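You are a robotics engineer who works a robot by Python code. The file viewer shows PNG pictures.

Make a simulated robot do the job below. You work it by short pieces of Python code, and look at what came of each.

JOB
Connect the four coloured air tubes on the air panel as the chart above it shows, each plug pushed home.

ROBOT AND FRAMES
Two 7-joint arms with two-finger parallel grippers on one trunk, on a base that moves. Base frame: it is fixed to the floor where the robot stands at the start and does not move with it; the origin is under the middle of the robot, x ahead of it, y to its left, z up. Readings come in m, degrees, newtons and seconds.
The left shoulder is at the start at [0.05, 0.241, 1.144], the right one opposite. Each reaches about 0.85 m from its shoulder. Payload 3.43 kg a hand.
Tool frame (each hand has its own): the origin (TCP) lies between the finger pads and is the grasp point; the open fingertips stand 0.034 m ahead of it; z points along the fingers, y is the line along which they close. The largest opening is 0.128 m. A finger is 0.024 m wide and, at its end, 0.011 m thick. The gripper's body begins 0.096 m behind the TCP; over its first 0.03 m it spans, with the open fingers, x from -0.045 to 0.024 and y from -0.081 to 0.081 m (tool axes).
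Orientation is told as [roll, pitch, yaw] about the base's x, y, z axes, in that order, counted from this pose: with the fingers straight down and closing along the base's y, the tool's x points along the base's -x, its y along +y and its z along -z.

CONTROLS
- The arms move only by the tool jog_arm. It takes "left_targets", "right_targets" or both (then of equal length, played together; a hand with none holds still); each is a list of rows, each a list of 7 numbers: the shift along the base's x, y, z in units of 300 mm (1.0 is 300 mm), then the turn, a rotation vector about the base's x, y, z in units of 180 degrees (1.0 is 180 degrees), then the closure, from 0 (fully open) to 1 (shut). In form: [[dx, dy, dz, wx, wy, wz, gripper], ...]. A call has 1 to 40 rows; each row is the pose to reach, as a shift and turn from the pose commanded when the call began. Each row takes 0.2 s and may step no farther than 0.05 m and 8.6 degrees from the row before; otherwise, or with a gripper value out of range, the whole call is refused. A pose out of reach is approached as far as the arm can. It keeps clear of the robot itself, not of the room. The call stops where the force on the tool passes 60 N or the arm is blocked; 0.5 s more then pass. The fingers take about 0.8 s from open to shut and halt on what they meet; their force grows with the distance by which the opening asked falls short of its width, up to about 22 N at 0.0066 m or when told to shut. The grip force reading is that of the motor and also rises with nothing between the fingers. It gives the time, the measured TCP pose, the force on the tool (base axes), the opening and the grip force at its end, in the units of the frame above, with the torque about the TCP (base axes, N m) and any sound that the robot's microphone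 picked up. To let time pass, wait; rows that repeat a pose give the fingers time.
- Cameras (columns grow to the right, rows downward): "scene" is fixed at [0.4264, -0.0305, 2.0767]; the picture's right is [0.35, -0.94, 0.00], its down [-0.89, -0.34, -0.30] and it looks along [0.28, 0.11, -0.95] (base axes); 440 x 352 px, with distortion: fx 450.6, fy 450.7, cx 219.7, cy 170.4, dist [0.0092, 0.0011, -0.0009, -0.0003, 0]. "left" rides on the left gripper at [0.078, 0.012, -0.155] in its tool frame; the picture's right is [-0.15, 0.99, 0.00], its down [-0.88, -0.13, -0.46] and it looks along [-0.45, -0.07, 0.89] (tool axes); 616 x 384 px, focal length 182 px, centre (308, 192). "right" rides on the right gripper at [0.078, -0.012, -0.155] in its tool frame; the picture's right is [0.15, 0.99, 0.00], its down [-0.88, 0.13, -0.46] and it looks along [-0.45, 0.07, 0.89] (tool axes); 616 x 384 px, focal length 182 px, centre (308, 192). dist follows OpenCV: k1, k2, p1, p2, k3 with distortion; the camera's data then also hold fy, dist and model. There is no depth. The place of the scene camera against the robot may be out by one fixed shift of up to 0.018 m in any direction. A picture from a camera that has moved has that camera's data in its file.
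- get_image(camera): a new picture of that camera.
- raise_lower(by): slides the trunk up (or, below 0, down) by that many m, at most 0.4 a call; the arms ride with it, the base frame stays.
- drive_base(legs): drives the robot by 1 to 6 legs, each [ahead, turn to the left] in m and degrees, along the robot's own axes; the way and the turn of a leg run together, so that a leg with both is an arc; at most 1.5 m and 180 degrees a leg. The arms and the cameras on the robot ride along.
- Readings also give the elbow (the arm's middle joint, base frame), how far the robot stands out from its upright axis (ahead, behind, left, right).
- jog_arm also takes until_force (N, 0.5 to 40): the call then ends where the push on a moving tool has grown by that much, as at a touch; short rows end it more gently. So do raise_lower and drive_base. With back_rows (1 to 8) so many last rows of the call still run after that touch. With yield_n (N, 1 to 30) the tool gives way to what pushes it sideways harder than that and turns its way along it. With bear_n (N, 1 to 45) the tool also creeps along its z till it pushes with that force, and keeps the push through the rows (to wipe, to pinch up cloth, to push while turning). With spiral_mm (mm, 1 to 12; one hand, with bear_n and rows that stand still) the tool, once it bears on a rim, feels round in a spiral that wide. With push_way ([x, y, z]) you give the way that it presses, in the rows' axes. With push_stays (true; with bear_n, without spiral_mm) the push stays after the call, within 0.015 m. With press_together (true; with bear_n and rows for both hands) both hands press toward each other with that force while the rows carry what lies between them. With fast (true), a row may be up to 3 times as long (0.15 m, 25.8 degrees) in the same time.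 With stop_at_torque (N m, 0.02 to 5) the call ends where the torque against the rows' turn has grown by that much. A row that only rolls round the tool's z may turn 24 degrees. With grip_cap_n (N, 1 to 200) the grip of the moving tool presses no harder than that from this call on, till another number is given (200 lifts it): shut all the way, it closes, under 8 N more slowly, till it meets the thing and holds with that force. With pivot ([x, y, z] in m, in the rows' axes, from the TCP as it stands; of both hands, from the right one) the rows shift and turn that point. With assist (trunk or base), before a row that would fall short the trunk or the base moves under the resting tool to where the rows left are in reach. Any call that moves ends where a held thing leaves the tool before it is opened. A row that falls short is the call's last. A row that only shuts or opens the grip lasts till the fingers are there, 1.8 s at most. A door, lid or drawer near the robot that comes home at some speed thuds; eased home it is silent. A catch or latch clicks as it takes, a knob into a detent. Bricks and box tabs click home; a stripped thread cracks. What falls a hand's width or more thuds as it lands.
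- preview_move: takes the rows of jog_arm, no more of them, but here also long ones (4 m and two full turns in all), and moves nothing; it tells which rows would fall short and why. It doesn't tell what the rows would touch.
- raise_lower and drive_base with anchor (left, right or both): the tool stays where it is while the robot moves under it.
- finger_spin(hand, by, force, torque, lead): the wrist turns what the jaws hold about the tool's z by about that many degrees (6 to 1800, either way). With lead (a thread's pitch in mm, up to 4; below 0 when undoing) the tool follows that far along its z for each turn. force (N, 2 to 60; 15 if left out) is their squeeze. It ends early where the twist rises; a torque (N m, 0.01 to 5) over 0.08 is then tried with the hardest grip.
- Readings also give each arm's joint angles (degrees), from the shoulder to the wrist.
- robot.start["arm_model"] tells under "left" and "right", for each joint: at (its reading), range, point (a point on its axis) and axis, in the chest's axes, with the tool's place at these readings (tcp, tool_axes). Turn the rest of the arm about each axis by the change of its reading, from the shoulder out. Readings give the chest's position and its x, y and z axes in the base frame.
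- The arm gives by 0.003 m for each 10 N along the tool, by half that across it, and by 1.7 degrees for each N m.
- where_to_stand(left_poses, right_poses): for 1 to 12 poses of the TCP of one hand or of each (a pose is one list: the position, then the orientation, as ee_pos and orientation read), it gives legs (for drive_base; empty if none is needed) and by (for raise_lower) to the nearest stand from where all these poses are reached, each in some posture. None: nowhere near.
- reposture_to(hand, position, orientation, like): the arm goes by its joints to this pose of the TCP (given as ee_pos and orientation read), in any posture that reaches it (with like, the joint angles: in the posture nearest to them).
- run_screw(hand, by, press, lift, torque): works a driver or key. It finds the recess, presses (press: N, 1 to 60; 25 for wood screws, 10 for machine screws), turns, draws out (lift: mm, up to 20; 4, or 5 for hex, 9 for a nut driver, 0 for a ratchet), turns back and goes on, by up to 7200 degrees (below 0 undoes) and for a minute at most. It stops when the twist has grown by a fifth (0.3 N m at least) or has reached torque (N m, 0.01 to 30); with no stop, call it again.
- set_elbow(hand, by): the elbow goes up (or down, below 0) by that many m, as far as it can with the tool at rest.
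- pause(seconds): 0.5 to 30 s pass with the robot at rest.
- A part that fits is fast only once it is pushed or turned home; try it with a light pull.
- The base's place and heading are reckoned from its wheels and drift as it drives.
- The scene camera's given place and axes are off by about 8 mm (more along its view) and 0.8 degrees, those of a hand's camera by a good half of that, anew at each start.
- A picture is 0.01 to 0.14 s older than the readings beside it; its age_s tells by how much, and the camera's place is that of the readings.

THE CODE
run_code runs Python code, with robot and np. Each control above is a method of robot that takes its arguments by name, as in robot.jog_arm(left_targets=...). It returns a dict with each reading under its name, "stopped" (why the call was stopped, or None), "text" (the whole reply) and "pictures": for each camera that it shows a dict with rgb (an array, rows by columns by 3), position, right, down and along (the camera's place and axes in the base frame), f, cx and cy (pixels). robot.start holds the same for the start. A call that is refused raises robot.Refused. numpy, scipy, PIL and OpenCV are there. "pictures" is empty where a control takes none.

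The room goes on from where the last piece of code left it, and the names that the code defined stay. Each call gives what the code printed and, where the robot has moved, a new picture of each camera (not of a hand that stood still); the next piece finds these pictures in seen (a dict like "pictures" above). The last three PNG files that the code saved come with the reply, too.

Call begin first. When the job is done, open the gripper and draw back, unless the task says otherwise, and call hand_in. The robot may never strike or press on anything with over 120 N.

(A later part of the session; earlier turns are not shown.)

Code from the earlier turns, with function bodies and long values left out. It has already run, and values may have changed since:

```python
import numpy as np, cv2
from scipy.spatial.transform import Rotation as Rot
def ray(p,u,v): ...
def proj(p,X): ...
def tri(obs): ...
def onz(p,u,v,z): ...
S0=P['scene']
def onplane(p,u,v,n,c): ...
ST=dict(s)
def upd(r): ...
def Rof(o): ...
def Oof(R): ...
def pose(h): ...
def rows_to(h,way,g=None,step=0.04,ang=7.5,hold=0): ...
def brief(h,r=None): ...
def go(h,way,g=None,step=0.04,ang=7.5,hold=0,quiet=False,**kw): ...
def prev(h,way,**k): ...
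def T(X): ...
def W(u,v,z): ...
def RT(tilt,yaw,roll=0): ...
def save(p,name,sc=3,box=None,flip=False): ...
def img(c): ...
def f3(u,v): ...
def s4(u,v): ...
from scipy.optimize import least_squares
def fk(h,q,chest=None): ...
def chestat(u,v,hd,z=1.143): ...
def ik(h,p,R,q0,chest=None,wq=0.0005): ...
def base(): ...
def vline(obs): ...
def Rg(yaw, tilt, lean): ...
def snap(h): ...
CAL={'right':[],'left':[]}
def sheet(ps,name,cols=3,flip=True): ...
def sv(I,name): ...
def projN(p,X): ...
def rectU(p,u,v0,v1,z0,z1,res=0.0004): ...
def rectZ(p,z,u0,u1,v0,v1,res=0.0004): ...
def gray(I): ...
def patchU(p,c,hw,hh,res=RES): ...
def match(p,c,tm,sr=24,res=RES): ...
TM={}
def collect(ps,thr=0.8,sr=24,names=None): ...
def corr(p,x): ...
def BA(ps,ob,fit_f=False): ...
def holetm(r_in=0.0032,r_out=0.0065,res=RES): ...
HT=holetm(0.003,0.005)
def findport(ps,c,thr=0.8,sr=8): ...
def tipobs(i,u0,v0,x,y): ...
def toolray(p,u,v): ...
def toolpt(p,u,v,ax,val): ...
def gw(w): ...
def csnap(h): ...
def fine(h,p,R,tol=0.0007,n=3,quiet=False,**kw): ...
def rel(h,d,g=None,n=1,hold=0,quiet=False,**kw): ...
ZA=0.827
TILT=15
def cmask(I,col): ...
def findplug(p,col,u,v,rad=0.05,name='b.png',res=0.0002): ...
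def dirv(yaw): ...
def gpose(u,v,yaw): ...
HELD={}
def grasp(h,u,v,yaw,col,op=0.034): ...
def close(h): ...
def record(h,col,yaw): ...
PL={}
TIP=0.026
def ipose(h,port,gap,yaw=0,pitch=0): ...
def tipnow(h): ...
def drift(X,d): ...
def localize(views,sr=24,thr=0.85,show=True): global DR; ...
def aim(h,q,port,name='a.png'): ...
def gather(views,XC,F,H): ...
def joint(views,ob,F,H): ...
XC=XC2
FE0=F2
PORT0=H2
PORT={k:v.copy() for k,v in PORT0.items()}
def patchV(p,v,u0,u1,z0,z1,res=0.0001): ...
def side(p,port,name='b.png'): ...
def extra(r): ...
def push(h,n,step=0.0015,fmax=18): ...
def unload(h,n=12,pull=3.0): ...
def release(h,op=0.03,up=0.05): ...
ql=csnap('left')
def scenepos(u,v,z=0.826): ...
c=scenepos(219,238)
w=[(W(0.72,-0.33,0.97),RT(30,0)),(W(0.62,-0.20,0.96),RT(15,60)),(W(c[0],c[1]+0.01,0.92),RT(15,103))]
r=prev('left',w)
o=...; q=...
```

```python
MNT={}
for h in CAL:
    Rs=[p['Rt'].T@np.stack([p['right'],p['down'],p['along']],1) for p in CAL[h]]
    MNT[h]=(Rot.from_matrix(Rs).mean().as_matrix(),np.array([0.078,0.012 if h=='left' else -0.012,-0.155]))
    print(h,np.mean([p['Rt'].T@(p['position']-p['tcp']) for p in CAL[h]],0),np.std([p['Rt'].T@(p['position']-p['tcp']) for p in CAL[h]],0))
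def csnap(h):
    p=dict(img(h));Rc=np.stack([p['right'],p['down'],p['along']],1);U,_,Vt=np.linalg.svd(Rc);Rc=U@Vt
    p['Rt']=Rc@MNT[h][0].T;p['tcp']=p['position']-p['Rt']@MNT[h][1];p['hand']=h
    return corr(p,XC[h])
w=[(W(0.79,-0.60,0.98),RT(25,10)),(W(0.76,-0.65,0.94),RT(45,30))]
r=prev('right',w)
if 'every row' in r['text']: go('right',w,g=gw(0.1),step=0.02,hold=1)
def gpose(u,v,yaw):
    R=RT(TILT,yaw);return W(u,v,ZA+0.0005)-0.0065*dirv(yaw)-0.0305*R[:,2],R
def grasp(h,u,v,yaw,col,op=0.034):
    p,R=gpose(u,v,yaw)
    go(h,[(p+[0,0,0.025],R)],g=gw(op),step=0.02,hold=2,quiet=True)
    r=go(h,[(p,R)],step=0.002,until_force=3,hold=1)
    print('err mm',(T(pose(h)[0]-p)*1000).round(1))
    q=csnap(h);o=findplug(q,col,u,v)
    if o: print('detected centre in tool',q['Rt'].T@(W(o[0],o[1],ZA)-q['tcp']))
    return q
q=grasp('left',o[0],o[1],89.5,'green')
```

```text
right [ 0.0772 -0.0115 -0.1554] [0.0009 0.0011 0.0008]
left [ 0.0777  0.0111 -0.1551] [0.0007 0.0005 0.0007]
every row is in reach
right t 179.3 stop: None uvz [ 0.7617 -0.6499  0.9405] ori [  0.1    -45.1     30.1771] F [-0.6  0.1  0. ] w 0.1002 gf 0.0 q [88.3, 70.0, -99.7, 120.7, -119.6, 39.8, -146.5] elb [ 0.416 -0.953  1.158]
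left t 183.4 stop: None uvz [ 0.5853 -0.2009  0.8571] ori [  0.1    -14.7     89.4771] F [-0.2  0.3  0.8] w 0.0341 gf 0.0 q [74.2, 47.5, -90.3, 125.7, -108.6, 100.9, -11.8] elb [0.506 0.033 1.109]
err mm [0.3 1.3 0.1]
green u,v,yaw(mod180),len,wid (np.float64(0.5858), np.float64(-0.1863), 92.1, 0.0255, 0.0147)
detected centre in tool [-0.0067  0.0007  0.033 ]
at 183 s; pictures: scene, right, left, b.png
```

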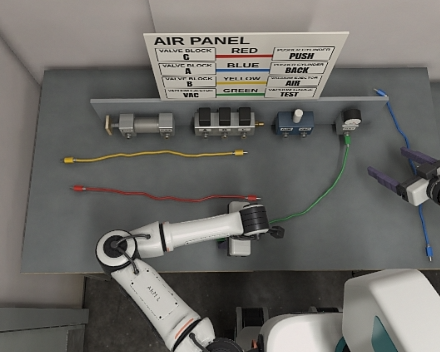

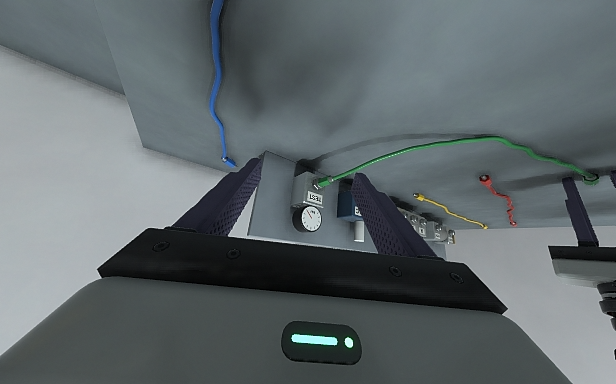

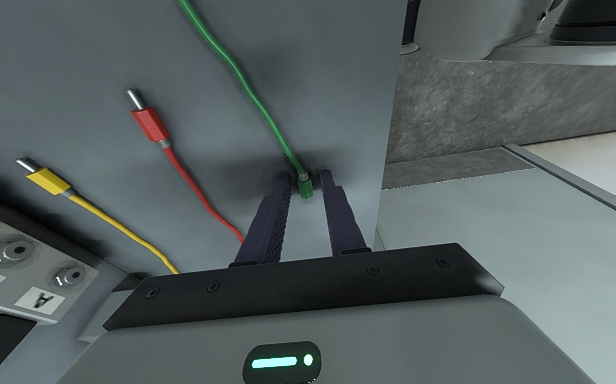

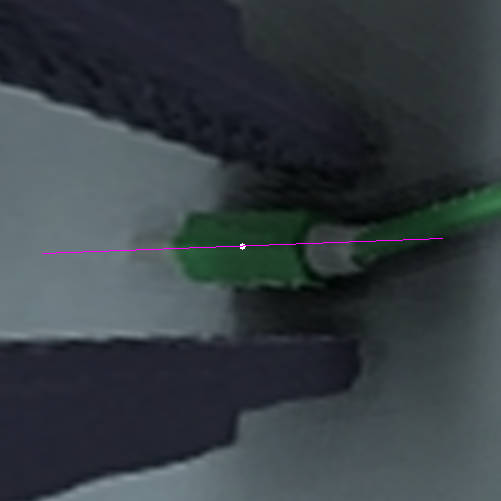

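```python
def record(h,col,yaw):
    q=HELD[h];c=T(q['tcp']+0.0305*q['Rt'][:,2]+0.006*dirv(yaw))
    o=findplug(q,col,c[0],c[1])
    ct=q['Rt'].T@(W(o[0],o[1],ZA)-q['tcp']);print('detected centre in tool',ct)
    dt=np.array([-np.cos(np.radians(TILT)),0,np.sin(np.radians(TILT))])
    PL[h]=(ct-0.0045*dt,dt);print(PL[h])
q=close('left');record('left','green',89.5)
a,B=pose('left')
r=go('left',[(a+[0,0,0.05],B)],step=0.012,hold=1)
p,R=ipose('left',PORT['VAC'],0.03,yaw=0.5)
w=[(W(0.69,-0.27,0.915),RT(15,55)),(W(0.76,-0.37,0.91),RT(15,15)),(p,R)]
r=prev('left',w,step=0.012,ang=4)
if 'every row' in r['text']:
    r=go('left',w,step=0.012,ang=4,hold=2)
    q=csnap('left');localize([q]);aim('left',q,'VAC')
```

```text
left t 185.2 stop: None uvz [ 0.5853 -0.2009  0.8571] ori [  0.1    -14.6     89.4771] F [0.  0.3 0. ] w 0.0146 gf 21.9 q [74.1, 47.5, -90.3, 125.7, -108.6, 100.9, -11.9] elb [0.506 0.033 1.109]
green u,v,yaw(mod180),len,wid (np.float64(0.5859), np.float64(-0.1864), 90.0, 0.0252, 0.0138)
detected centre in tool [-0.0067  0.0006  0.0329]
(array([-0.0023,  0.0006,  0.0317]), array([-0.9659,  0.    ,  0.2588]))
left t 186.7 stop: None uvz [ 0.5858 -0.2008  0.9078] ori [  0.1    -14.6     89.4771] F [-1.1  0.3 -0.5] w 0.0146 gf 21.9 q [83.6, 47.9, -89.5, 127.8, -98.5, 103.7, -10.7] elb [0.512 0.031 1.14 ]
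every row is in reach
left t 192.9 stop: None uvz [ 0.7992 -0.4274  0.9031] ori [ -0.1    -15.4      0.8771] F [-0.3 -0.1 -0.5] w 0.0146 gf 22.5 q [86.6, 8.4, -92.0, 75.4, -107.0, 81.1, -110.5] elb [ 0.601 -0.158  1.145]
drift mm,deg [-0.9 -2.3] -0.0 [('TEST', (-1.7, -0.1)), ('AIR', (-1.0, 0.3)), ('A', (1.0, 0.2)), ('B', (0.4, 0.3)), ('C', (-0.1, 0.3)), ('hAIR', (-0.7, 0.1)), ('hC', (-0.1, 0.1)), ('hB', (0.5, 0.2)), ('hA', (1.1, 0.1))]
tip [ 0.8364 -0.4279  0.8722] port [ 0.8655 -0.428   0.8732] hole seen [ 0.8655 -0.4271  0.8734] 0.75
at 193 s; pictures: scene, left, c.png, b.png, a.png
```

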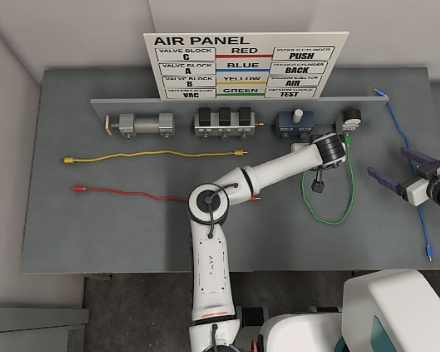

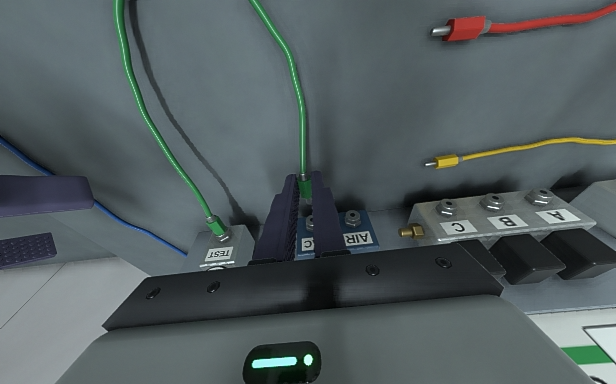

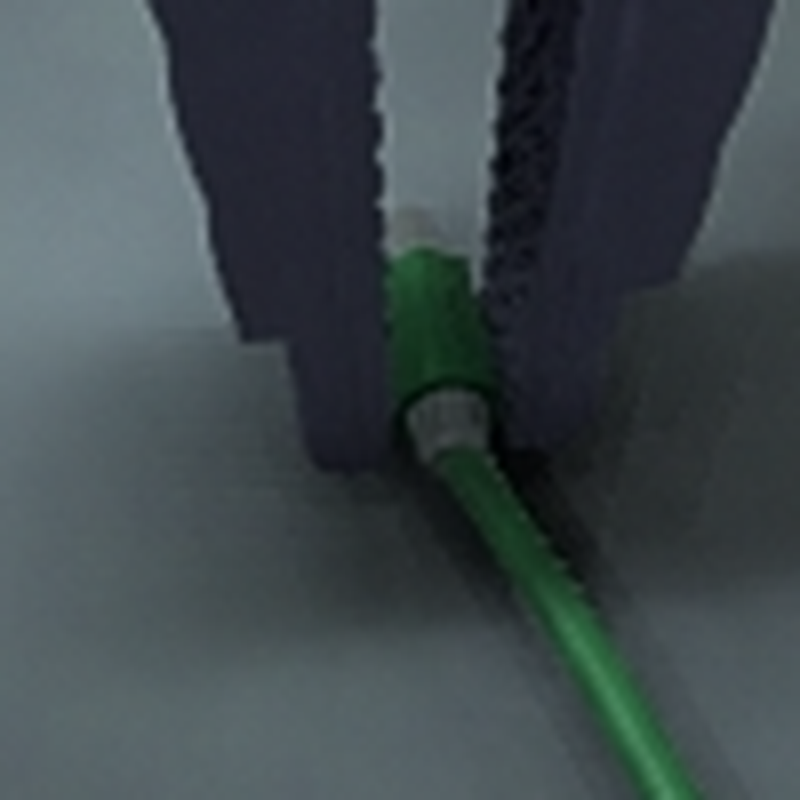

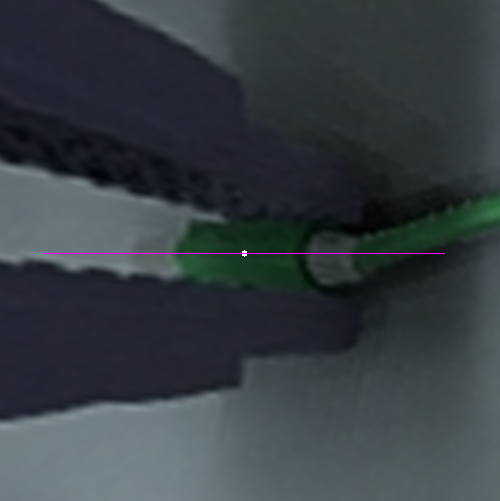

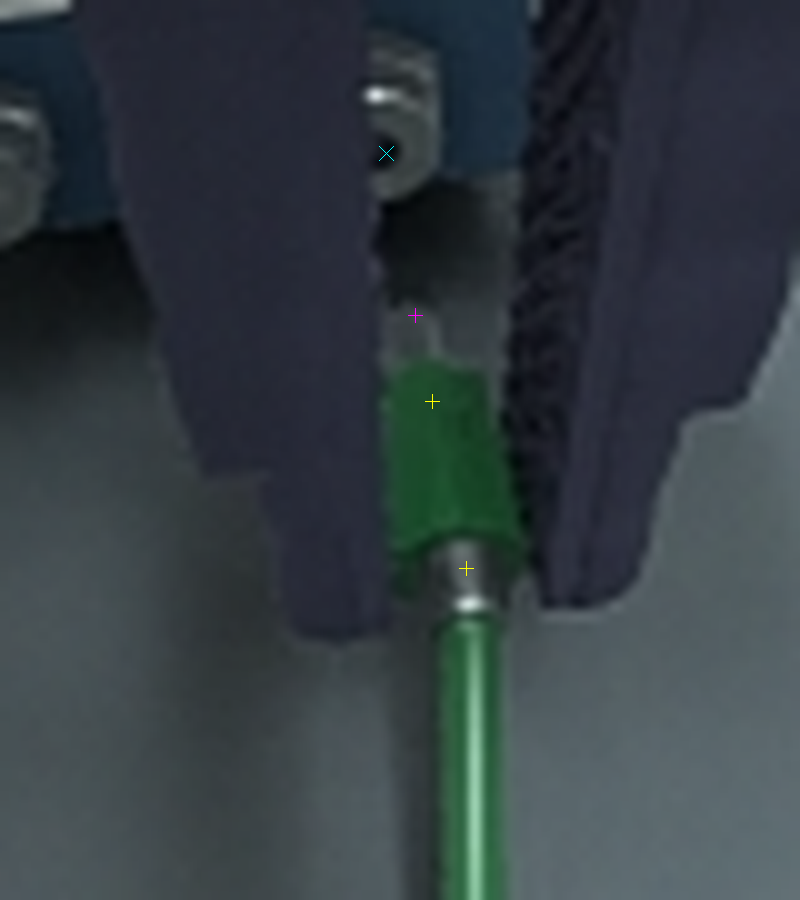

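```python
DR=np.zeros(3);PORT={k:v.copy() for k,v in PORT0.items()}
def pnp(q,show=False):
    F={k:drift(v,DR) for k,v in FE0.items()};ob=[]
    for nm in F:
        px,sc=match(q,F[nm],TM[nm],14)
        if sc>0.85: ob.append((nm,F[nm],px))
    def mv(x):
        dR=Rot.from_rotvec(x[:3]).as_matrix();c=q['tcp'];o=dict(q)
        for k in ('right','down','along'): o[k]=dR@q[k]
        o['position']=c+x[3:]+dR@(q['position']-c);o['tcp']=c+x[3:];o['Rt']=dR@q['Rt'];return o
    def f(x):
        o=mv(x);return np.r_[np.concatenate([projN(o,W(*X))-px for _,X,px in ob]+[np.zeros(0)])/0.2,x[:3]/0.004,x[3:]/0.0012]
    x=least_squares(f,np.zeros(6),x_scale=0.001,loss='soft_l1').x;o=mv(x)
    for nm in PORT:
        px,sc=match(o,PORT[nm],HT,4)
        if sc>0.85: ob.append(('h'+nm,PORT[nm],px))
    r=least_squares(f,x,x_scale=0.001,loss='soft_l1');x=r.x
    if show: print('pnp rot',np.degrees(T(x[:3])).round(2),'t',(T(x[3:])*1000).round(1),[o[0] for o in ob],'rms',round(float(np.sqrt(np.mean((r.fun[:-6]*0.2)**2))),2) if ob else None)
    return mv(x)
def tipq(h,q): ct,dt=PL[h];return T(q['tcp']+q['Rt']@(ct+TIP*dt))
def closein(h,port,gap=0.006,dz=0.0):
    q=pnp(csnap(h),True);t=tipq(h,q);d=PORT[port]+[-gap,0,dz]-t;print('move mm',(d*1000).round(1))
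    rel(h,W(*d),n=max(1,int(np.linalg.norm(d)/0.004)+1),hold=2,quiet=True)
    q=pnp(csnap(h),True);aim(h,q,port);print('tip-port mm',((tipq(h,q)-PORT[port])*1000).round(1),'F',T(ST[h+'_ft_force']).round(1))
    return q
q=closein('left','VAC')
qr=pnp(csnap('right'),True);side(qr,'VAC');save(qr,'c.png',10,(320,160,410,230),flip=True)
```

```text
pnp rot [0.14 0.04 0.03] t [-0.5  0.8  0.9] ['TEST', 'AIR', 'A', 'B', 'C', 'hAIR', 'hC', 'hB', 'hA'] rms 0.09
move mm [24.5  1.3  0.1]
pnp rot [0.06 0.09 0.  ] t [-0.4  0.8 -0.8] ['TEST', 'AIR', 'A', 'B', 'C', 'hVAC', 'hAIR', 'hC', 'hB', 'hA'] rms 0.07
tip [ 0.8617 -0.4252  0.8737] port [ 0.8664 -0.4257  0.8732] hole seen [ 0.8664 -0.4258  0.8734] 0.94
tip-port mm [-4.7  0.5  0.5] F [-0.9  0.2 -0.4]
pnp rot [-0.    0.01  0.11] t [-0.9  1.  -0. ] ['dial'] rms 0.04
at 195 s; pictures: scene, left, a.png, b.png, c.png
```

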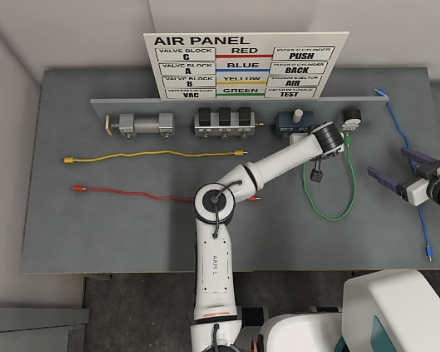

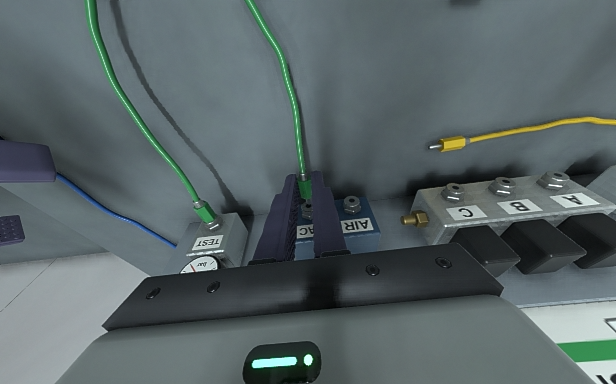

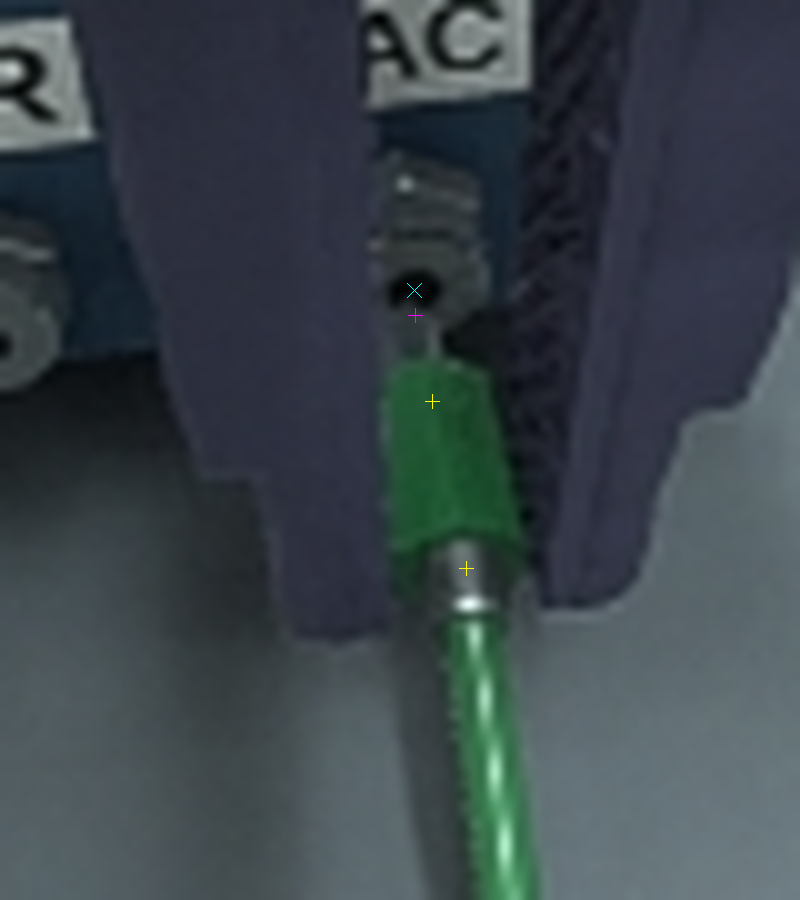

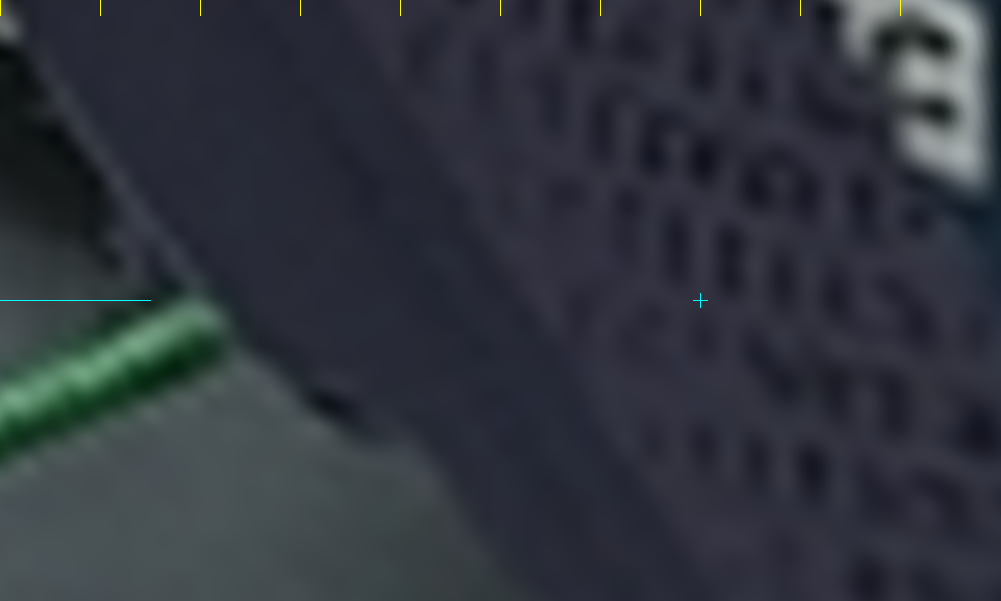

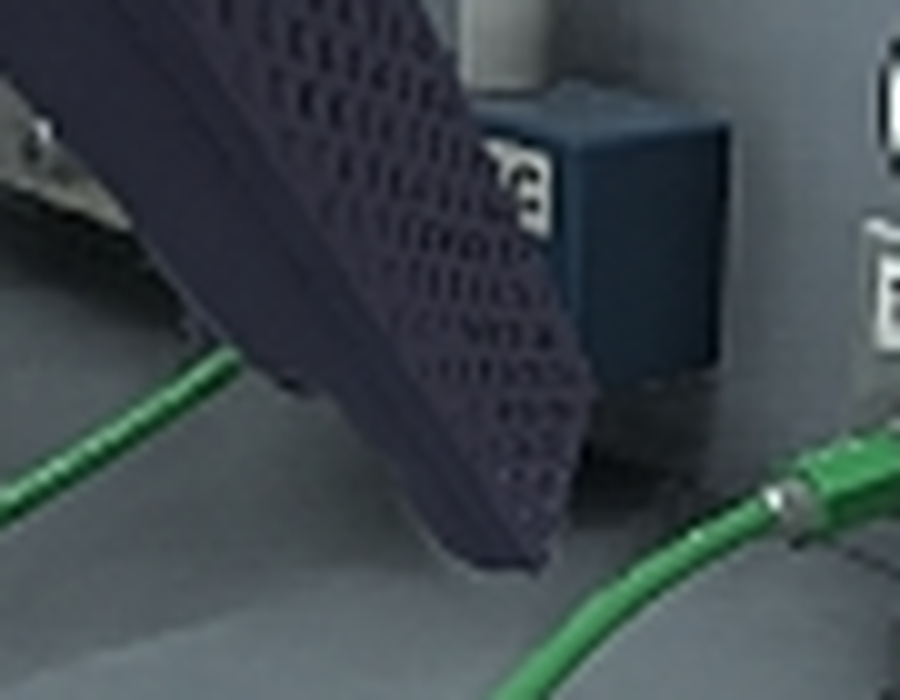

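```python
def feed(h,port,dist=0.011,dv=0,dz=0):
    if dv or dz: rel(h,W(0,dv,dz),hold=1,quiet=True)
    r=rel(h,dirv(0.5)*dist,n=int(dist/0.001),until_force=5,hold=1);print(extra(r))
    q=pnp(csnap(h),True);aim(h,q,port);d=tipq(h,q)-PORT[port];print('tip-port mm',(d*1000).round(1));return d
d=feed('left','VAC',dv=-0.0005)
```

```text
left t 197.6 stop: stopped in row 9 (left hand): the force on the tool changed by as much as was asked; the commanded pose now lies on the row's line, as far along as the tool got uvz [ 0.8293 -0.426   0.9035] ori [  0.     -15.3      0.7771] F [-0.3  0.3  0.4] w 0.0146 gf 22.4 q [86.7, 5.4, -91.6, 65.8, -105.8, 79.7, -117.0] elb [ 0.602 -0.177  1.151]
["stopped in row 9 (left hand): the force on the tool changed by as much as was asked; the commanded pose now lies on the row's line, as far along as the tool got"]
pnp rot [0.03 0.06 0.05] t [-0.5  1.8 -0.6] ['TEST', 'AIR', 'A', 'B', 'C', 'hAIR', 'hC', 'hB', 'hA'] rms 0.06
tip [ 0.8661 -0.4261  0.8741] port [ 0.8664 -0.4257  0.8732] hole seen [ 0.8664 -0.4265  0.8752] 0.79
tip-port mm [-0.3 -0.4  0.8]
at 198 s; pictures: scene, left, a.png
```

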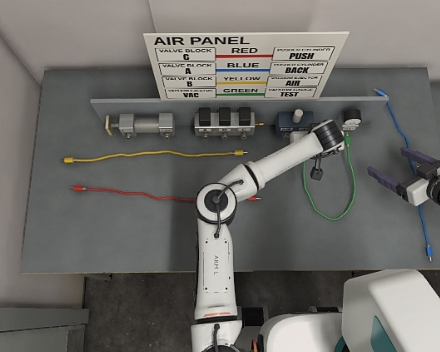

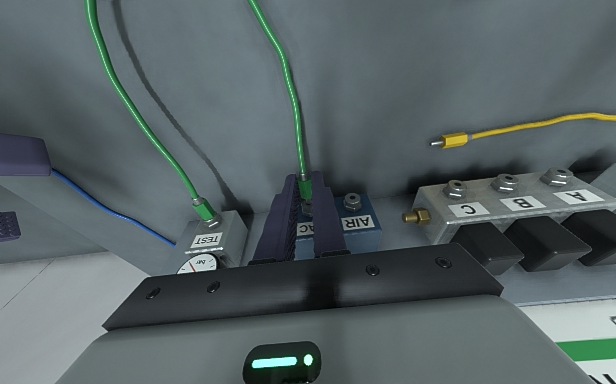

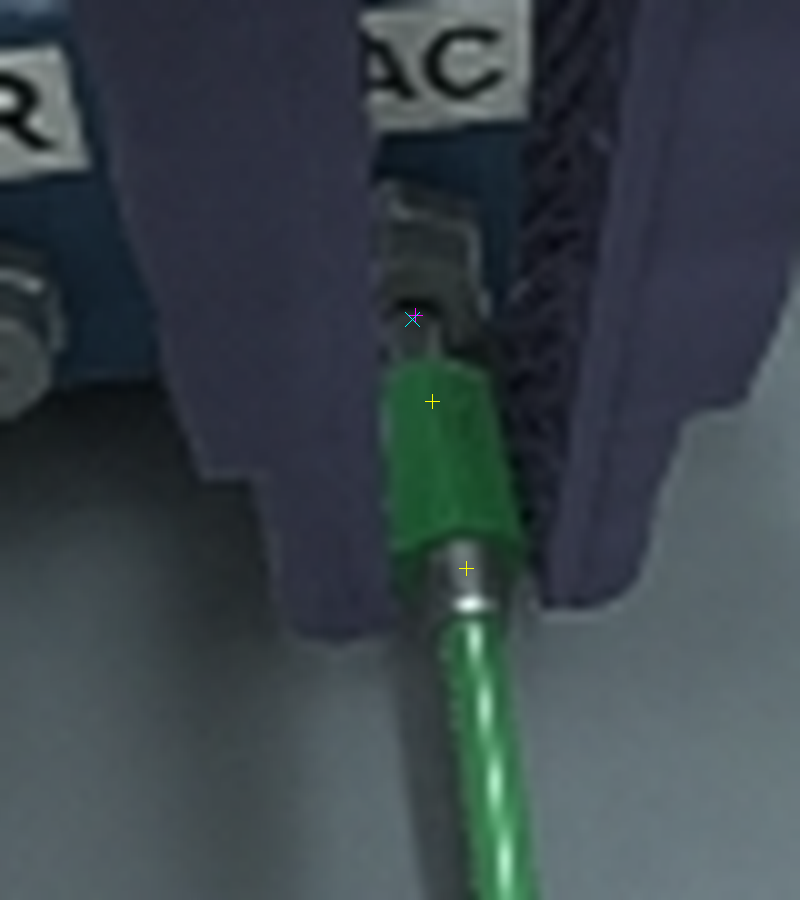

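```python
rel('left',W(-0.002,0,0),hold=1,quiet=True)
d=feed('left','VAC',dist=0.009,dv=0.0003,dz=0.0015)
```

```text
left t 201.5 stop: stopped in row 10 (left hand): the force on the tool changed by as much as was asked; the commanded pose now lies on the row's line, as far along as the tool got uvz [ 0.8333 -0.4277  0.9053] ori [ -0.1    -15.       0.7771] F [ 2.6 -0.4  0.5] w 0.0146 gf 21.8 q [86.7, 4.8, -91.4, 63.9, -105.3, 79.6, -118.4] elb [ 0.601 -0.18   1.148]
["stopped in row 10 (left hand): the force on the tool changed by as much as was asked; the commanded pose now lies on the row's line, as far along as the tool got"]
pnp rot [0.12 0.01 0.08] t [-0.5  0.5 -0.5] ['TEST', 'AIR', 'A', 'B', 'C', 'hAIR', 'hC', 'hB', 'hA'] rms 0.07
tip [ 0.8709 -0.4264  0.8751] port [ 0.8664 -0.4257  0.8732] hole seen None 0
tip-port mm [ 4.5 -0.7  1.8]
at 201 s; pictures: scene, left, a.png
```

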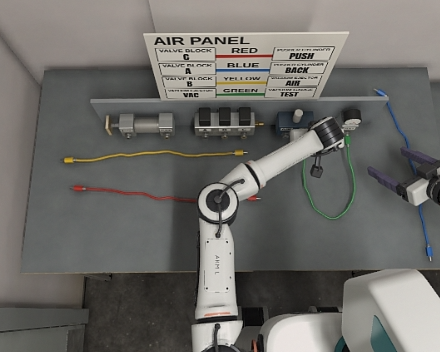

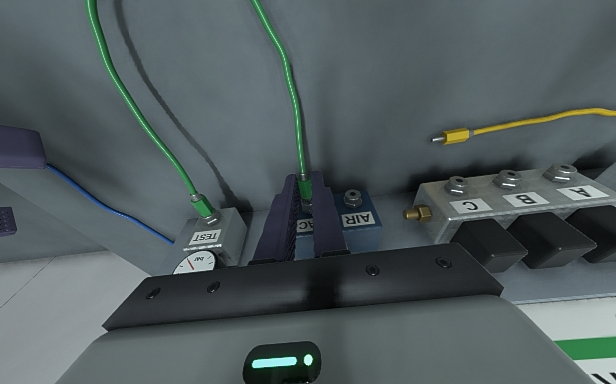

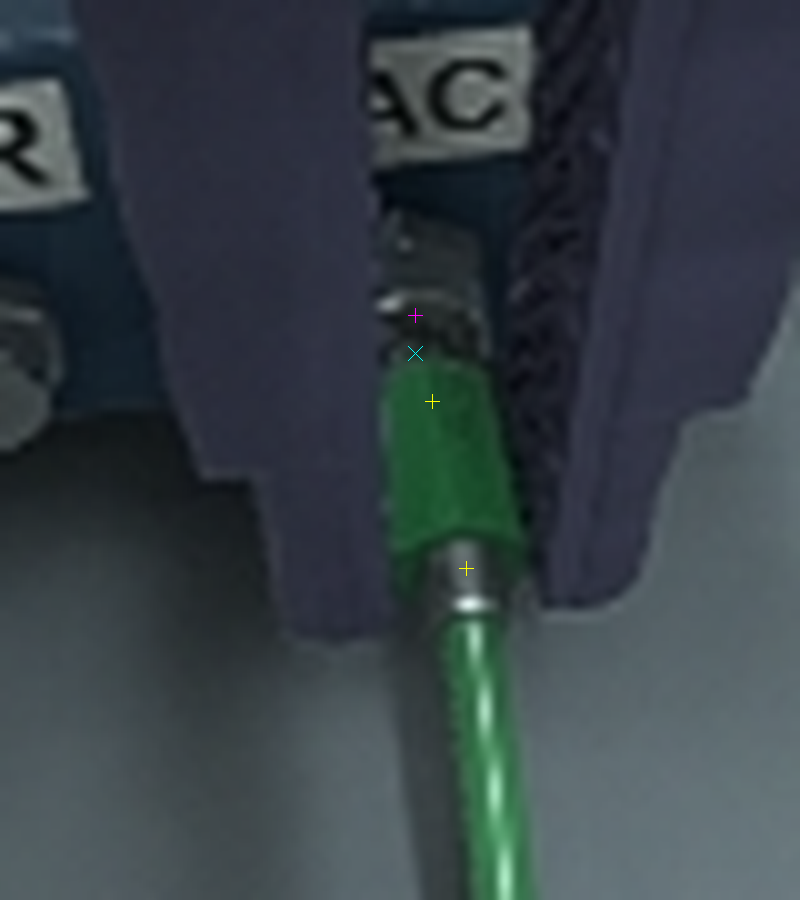

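```python
def home(h,port,n=22,step=0.0015,fsnap=22,fend=16):
    snap_=False
    for i in range(n):
        r=rel(h,dirv(0.5)*step,hold=2,quiet=True)
        F=T(r[h+'_ft_force']);e=extra(r);print(i,'tip-port',((tipnow(h)-PORT[port])*1000).round(1),'F',F.round(1),'w',r[h+'_gripper_width'],e)
        if any('snap' in x or 'click' in x for x in e): snap_=True;continue
        if -F[0]>(fend if snap_ else fsnap) or r['stopped']: break
    q=pnp(csnap(h));aim(h,q,port);print('snap',snap_,'tip-port mm',((tipq(h,q)-PORT[port])*1000).round(1))
    return snap_
sn=home('left','VAC')
```

```text
0 tip-port [ 3.4 -1.   2. ] F [0.9 0.3 0.3] w 0.0146 []
1 tip-port [ 3.5 -1.   2.1] F [-3.6  0.7  0.9] w 0.0146 []
2 tip-port [5.5 0.  2.6] F [-4.8  0.   3.2] w 0.0146 []
3 tip-port [5.7 0.  2.5] F [-5.3  0.1  1.7] w 0.0146 []
4 tip-port [7.2 0.6 2.9] F [-7.6  1.   3.6] w 0.0146 []
5 tip-port [ 8.  -0.8  2.3] F [-9.4  1.7  2.7] w 0.0146 []
6 tip-port [ 8.6 -0.6  2.3] F [-11.9  -0.1   2.8] w 0.0146 []
7 tip-port [ 8.6 -1.1  1. ] F [-13.8   2.5   2.6] w 0.0146 []
8 tip-port [12.5  0.5  1.3] F [-9.7  1.3  2.8] w 0.0146 ['heard: snap']
9 tip-port [12.7  0.5  1.3] F [-11.3   1.5   4. ] w 0.0146 []
10 tip-port [12.7  0.6  1.2] F [-14.6   2.6   2.2] w 0.0146 []
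11 tip-port [12.7  0.5  1.2] F [-17.5   3.4   4. ] w 0.0146 []
tip [ 0.8791 -0.4263  0.8748] port [ 0.8664 -0.4257  0.8732] hole seen None 0
snap True tip-port mm [12.7 -0.6  1.6]
at 210 s; pictures: scene, left, a.png
```

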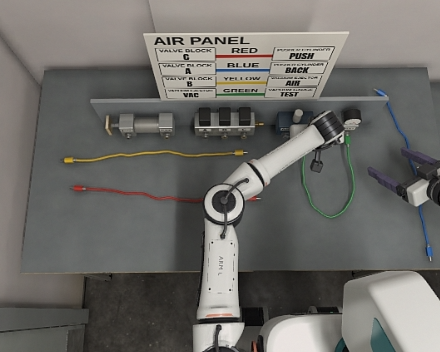

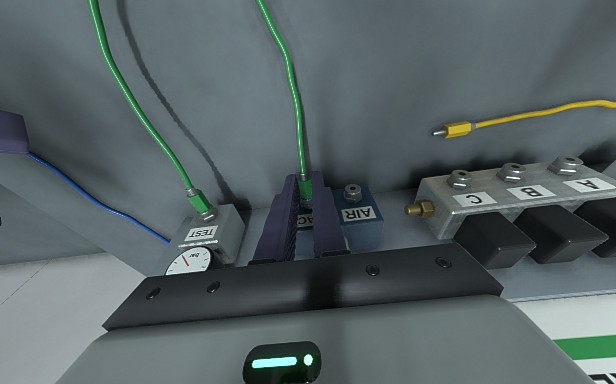

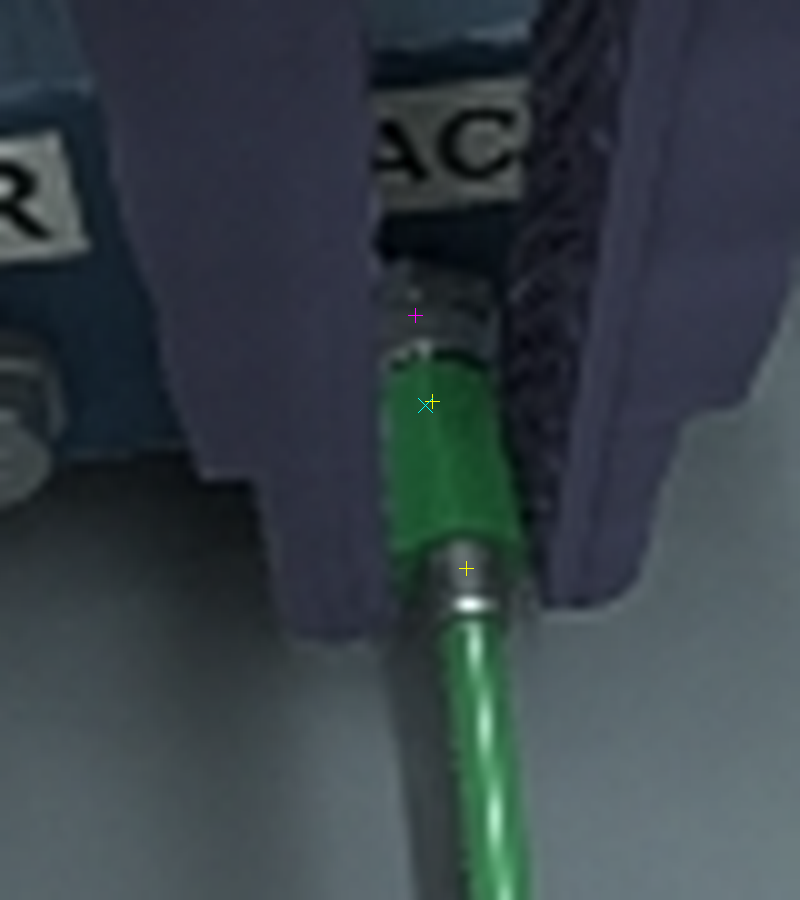

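```python
unload('left');release('left',op=0.032)
q=pnp(csnap('left'));save(q,'c.png',8,(180,120,380,230),flip=True)
def topview(q,port,res=0.0001):
    c=PORT[port];I=rectZ(q,c[2],c[0]+0.025,c[0]-0.055,c[1]+0.02,c[1]-0.02,res).copy();cv2.drawMarker(I,(200,250),(0,255,255),cv2.MARKER_CROSS,14,1);return I[:800,:400]
sv(np.hstack([topview(q,'VAC'),topview(q,'TEST')]),'b.png')
```

```text
back 0 tip [ 0.8792 -0.4251  0.8746] F [-14.2   2.3   2.5] []
 back 1 tip [ 0.8791 -0.4252  0.8745] F [-7.9  1.2  0.7] []
 back 2 tip [ 0.8792 -0.425   0.8745] F [-2.9 -0.2  0.3] []
 back 3 tip [ 0.8791 -0.4253  0.8746] F [1.6 0.6 0.2] []
 back 4 tip [ 0.8775 -0.426   0.8754] F [ 3.6 -1.  -0.2] []
left t 215.2 stop: None uvz [ 0.841  -0.4269  0.9054] ori [  0.     -15.       0.7771] F [-0.2  0.6  0.8] w 0.0317 gf 0.0 q [86.7, 3.6, -91.3, 60.8, -104.9, 79.2, -120.4] elb [ 0.603 -0.184  1.148]
[]
left t 216.9 stop: None uvz [ 0.829  -0.4258  0.9547] ori [  0.     -15.       0.7771] F [ 0.   0.  -0.3] w 0.0317 gf 0.1 q [91.4, 5.7, -89.1, 66.0, -102.3, 84.2, -118.4] elb [ 0.603 -0.176  1.174]
[]
at 217 s; pictures: scene, left, c.png, b.png
```

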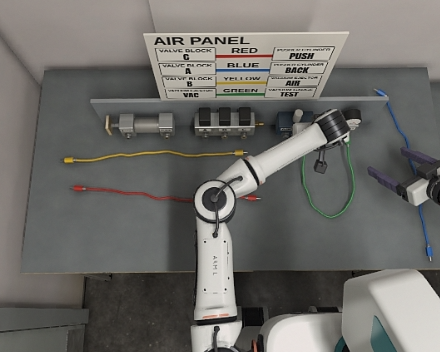

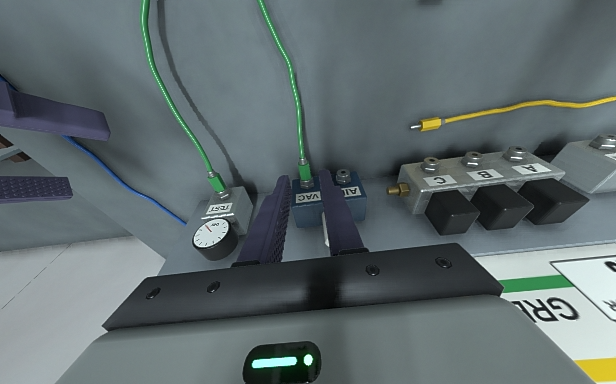

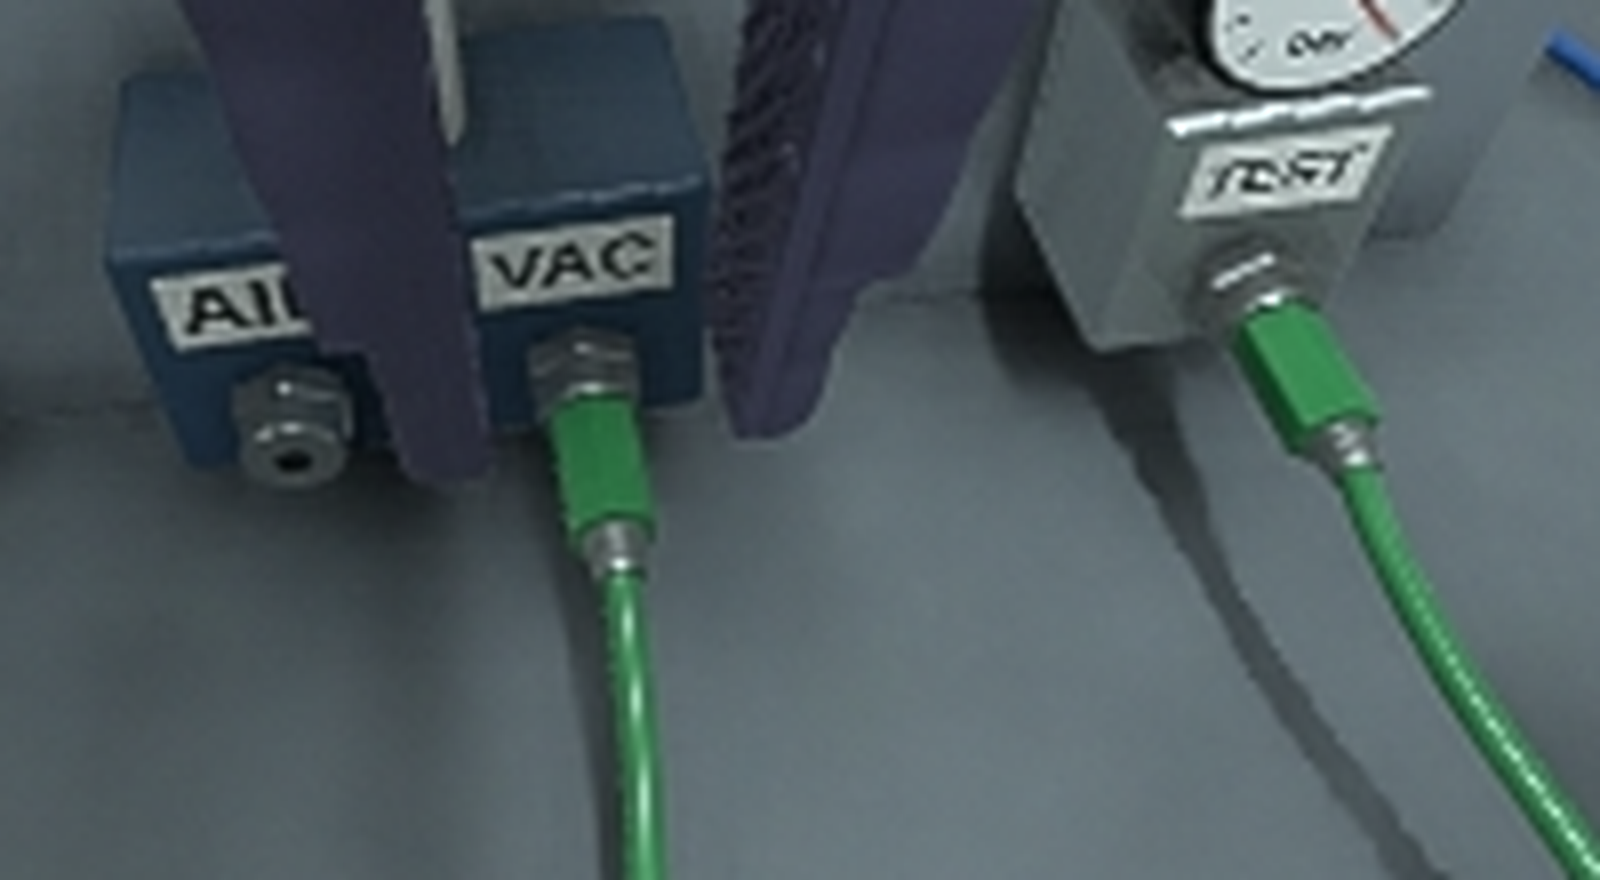

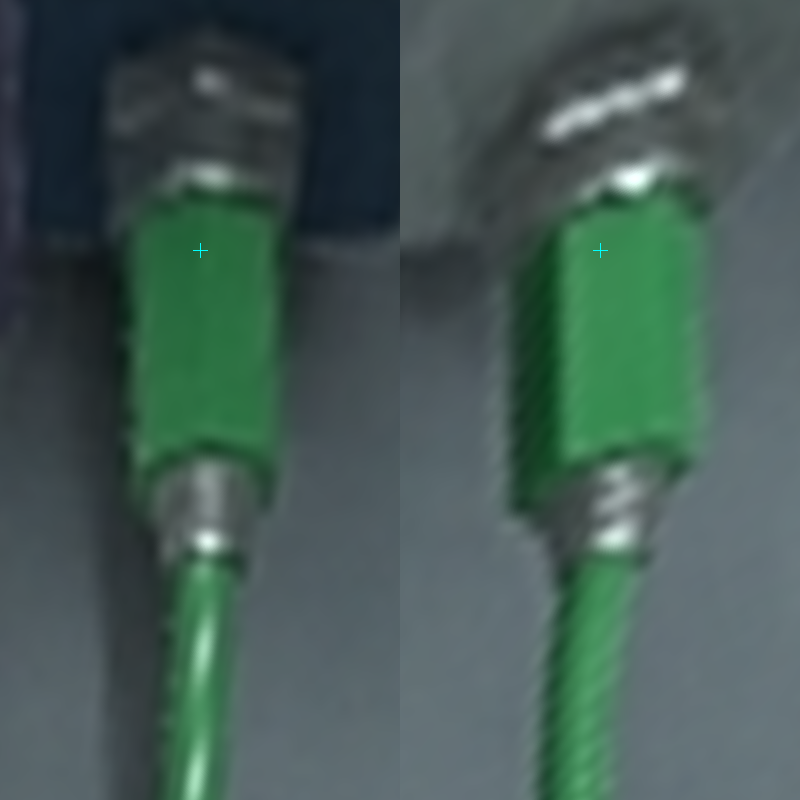

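```python
wl=[(W(0.78,-0.40,1.0),RT(20,0)),(W(0.66,-0.30,1.04),RT(25,10))]
wr=[(W(0.68,-0.62,1.04),RT(25,-10))]
ok=all('every row' in prev(h,w)['text'] for h,w in (('left',wl),('right',wr)))
if ok:
    go('left',wl,step=0.025);go('right',wr,step=0.025,g=gw(0.04))
    r=upd(robot.drive_base(legs=[[-0.125,0],[0,50],[0.21,0],[0,-50.3]]));print(extra(r));print(base(),r['stands out']);brief('left');brief('right')
```

```text
every row is in reach
every row is in reach
left t 219.4 stop: None uvz [ 0.6618 -0.2991  1.0407] ori [ -0.1    -25.1     10.0771] F [-0.2  0.5 -0.8] w 0.0317 gf 0.1 q [101.7, 36.4, -83.6, 126.0, -99.5, 99.1, -82.2] elb [ 0.548 -0.019  1.223]
right t 221.2 stop: None uvz [ 0.6818 -0.6191  1.0408] ori [  0.     -24.9    -10.0229] F [-0.4 -0.   0.4] w 0.0402 gf 0.0 q [104.8, 49.4, -87.7, 126.4, -99.1, 93.7, -94.1] elb [ 0.503 -0.889  1.223]
[]
(array([ 0.2506, -0.2601]), np.float64(-0.7)) [0.469, 0.28, 0.469, 0.523]
left t 228.3 stop: None uvz [ 0.6735 -0.1437  1.04  ] ori [  0.     -25.       9.0771] F [-0.4  1.5 -0.4] w 0.0317 gf 0.1 q [101.6, 36.3, -83.7, 125.8, -99.5, 99.1, -82.4] elb [0.566 0.139 1.222]
   heard snap
right t 228.3 stop: None uvz [ 0.6873 -0.4646  1.0409] ori [  0.     -24.9    -10.9229] F [ 0.3 -0.4  0.6] w 0.0402 gf 0.1 q [104.7, 49.3, -87.6, 126.3, -99.2, 93.7, -94.2] elb [ 0.507 -0.731  1.224]
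   heard snap
at 228 s; pictures: scene, right, left
```

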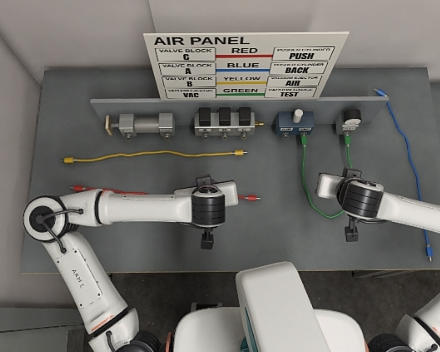

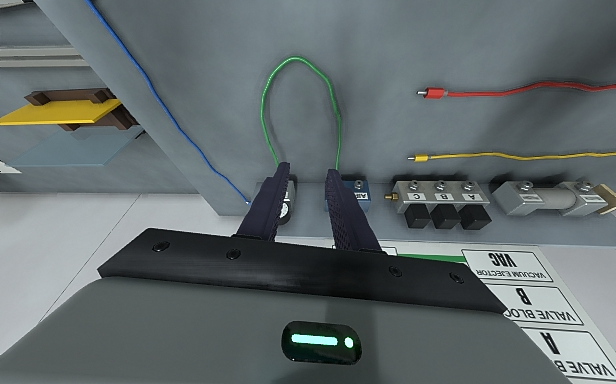

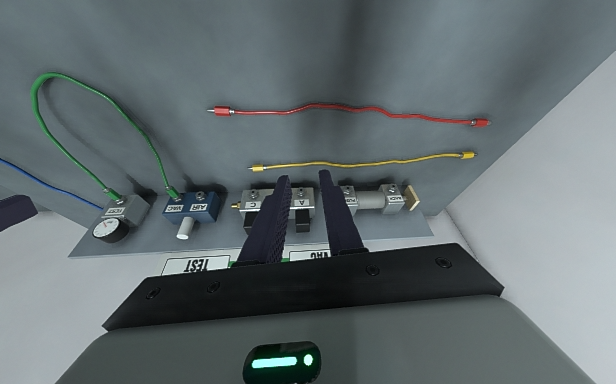

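```python
ST.pop('heard',None)
def upd(r):
    ST.pop('heard',None)
    for k,v in r.items():
        if k!='pictures': ST[k]=v
    return r
vs=[csnap('left'),csnap('right')]
go('left',[(W(0.75,-0.03,0.97),RT(35,10))],step=0.025,hold=2,g=gw(0.09));vs.append(csnap('left'))
go('right',[(W(0.76,-0.33,0.97),RT(35,-10))],step=0.025,hold=2,g=gw(0.09));vs.append(csnap('right'))
go('right',[(W(0.77,-0.30,0.96),RT(20,-30))],step=0.025,hold=2);vs.append(csnap('right'))
localize(vs[2:],sr=36);localize(vs,sr=14);print(PORT)
o=findplug(vs[-1],'yellow',0.84,-0.24)
```

```text
left t 230.1 stop: None uvz [ 0.7495 -0.0314  0.9699] ori [  0.1    -35.       9.8771] F [-0.2  0.6 -0.2] w 0.0897 gf 0.0 q [91.4, 57.1, -92.5, 126.3, -124.8, 82.9, -97.5] elb [0.497 0.221 1.173]
right t 232.1 stop: None uvz [ 0.7596 -0.3294  0.9676] ori [ -0.1    -34.9     -9.8229] F [ 0.  -0.2  0.1] w 0.0896 gf 0.1 q [95.4, 20.9, -96.7, 109.6, -121.4, 89.0, -80.6] elb [ 0.59  -0.603  1.193]
right t 233.4 stop: None uvz [ 0.7691 -0.3011  0.9613] ori [  0.1    -20.     -30.5229] F [0.1 0.1 0.1] w 0.0896 gf 0.1 q [92.8, 10.0, -90.7, 86.5, -106.6, 95.2, -75.0] elb [ 0.608 -0.544  1.183]
drift mm,deg [-0.6  5.1] 0.24 [('VAC', (-0.3, -1.0)), ('AIR', (-0.1, -0.9)), ('B', (0.3, -0.8)), ('C', (0.1, -0.8)), ('PUSH', (0.6, -0.8)), ('TEST', (0.4, 0.1)), ('dial', (0.3, -0.0)), ('AIR', (0.1, -0.0)), ('A', (-0.5, -0.3)), ('B', (-0.3, -0.3)), ('PUSH', (-0.9, -0.5)), ('VAC', (0.1, 0.1)), ('AIR', (0.1, 0.1)), ('A', (0.1, -0.0)), ('B', (-0.0, 0.1)), ('PUSH', (-0.2, -0.1)), ('hAIR', (-0.0, -1.0)), ('hC', (0.1, -1.0)), ('hB', (0.2, -0.9)), ('hA', (0.5, -1.0)), ('hPUSH', (0.5, -0.9)), ('hAIR', (0.1, 0.1)), ('hC', (-0.4, -0.1)), ('hB', (-0.3, -0.1)), ('hA', (-0.5, -0.2)), ('hPUSH', (-0.8, -0.3)), ('hAIR', (0.2, 0.1)), ('hB', (0.1, 0.1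)), ('hA', (0.1, 0.1)), ('hPUSH', (-0.0, 0.0))]
drift mm,deg [-0.7  5.1] 0.2 [('TEST', (0.4, -0.0)), ('dial', (0.4, -0.0)), ('VAC', (0.5, 0.0)), ('AIR', (0.6, -0.0)), ('A', (0.6, 0.1)), ('BACK', (0.4, -0.1)), ('A', (-0.2, -0.3)), ('B', (0.1, 0.1)), ('C', (-0.0, 0.0)), ('BACK', (-0.5, -0.6)), ('VAC', (-0.5, -1.0)), ('AIR', (-0.2, -1.0)), ('B', (0.2, -0.8)), ('C', (0.1, -0.9)), ('PUSH', (0.5, -0.8)), ('TEST', (0.3, -0.0)), ('dial', (0.2, -0.1)), ('AIR', (0.1, -0.1)), ('A', (-0.5, -0.3)), ('B', (-0.3, -0.3)), ('PUSH', (-1.0, -0.4)), ('VAC', (0.0, 0.0)), ('AIR', (0.1, 0.1)), ('A', (0.0, -0.0)), ('B', (-0.0, 0.0)), ('PUSH', (-0.3, -0.1)), ('hAIR', (0.5, 0.0)), ('hC', (0.5, -0.1)), ('hA', (0.6, -0.2)), ('hPUSH', (0.5, -0.2)), ('hBACK', (0.3, -0.2)), ('hAIR', (0.2, 0.1)), ('hC', (-0.0, -0.0)), ('hB', (-0.0, -0.0)), ('hA', (-0.2, -0.1)), ('hPUSH', (-0.2, -0.4)), ('hBACK', (-0.5, -0.6)), ('hAIR', (-0.1, -1.1)), ('hC', (0.0, -1.0)), ('hB', (0.2, -1.0)), ('hA', (0.5, -1.0)), ('hPUSH', (0.5, -0.8)), ('hAIR', (0.1, 0.0)), ('hC', (-0.4, -0.2)), ('hB', (-0.3, -0.1)), ('hA', (-0.5, -0.2)), ('hPUSH', (-0.9, -0.2)), ('hAIR', (0.2, 0.0)), ('hB', (0.0, 0.1)), ('hA', (0.0, 0.1)), ('hPUSH', (-0.1, 0.1))]
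{'TEST': array([ 0.8674, -0.5446,  0.8731]), 'VAC': array([ 0.8661, -0.4206,  0.8732]), 'AIR': array([ 0.8657, -0.3686,  0.8733]), 'C': array([ 0.8643, -0.2499,  0.8734]), 'B': array([ 0.8637, -0.195 ,  0.8735]), 'A': array([ 0.8631, -0.14  ,  0.8735]), 'PUSH': array([ 0.8616, -0.0306,  0.8739]), 'BACK': array([0.8602, 0.0785, 0.8741])}
yellow u,v,yaw(mod180),len,wid (np.float64(0.8347), np.float64(-0.2375), 93.9, 0.0244, 0.0196)
at 233 s; pictures: scene, right, left, b.png
```

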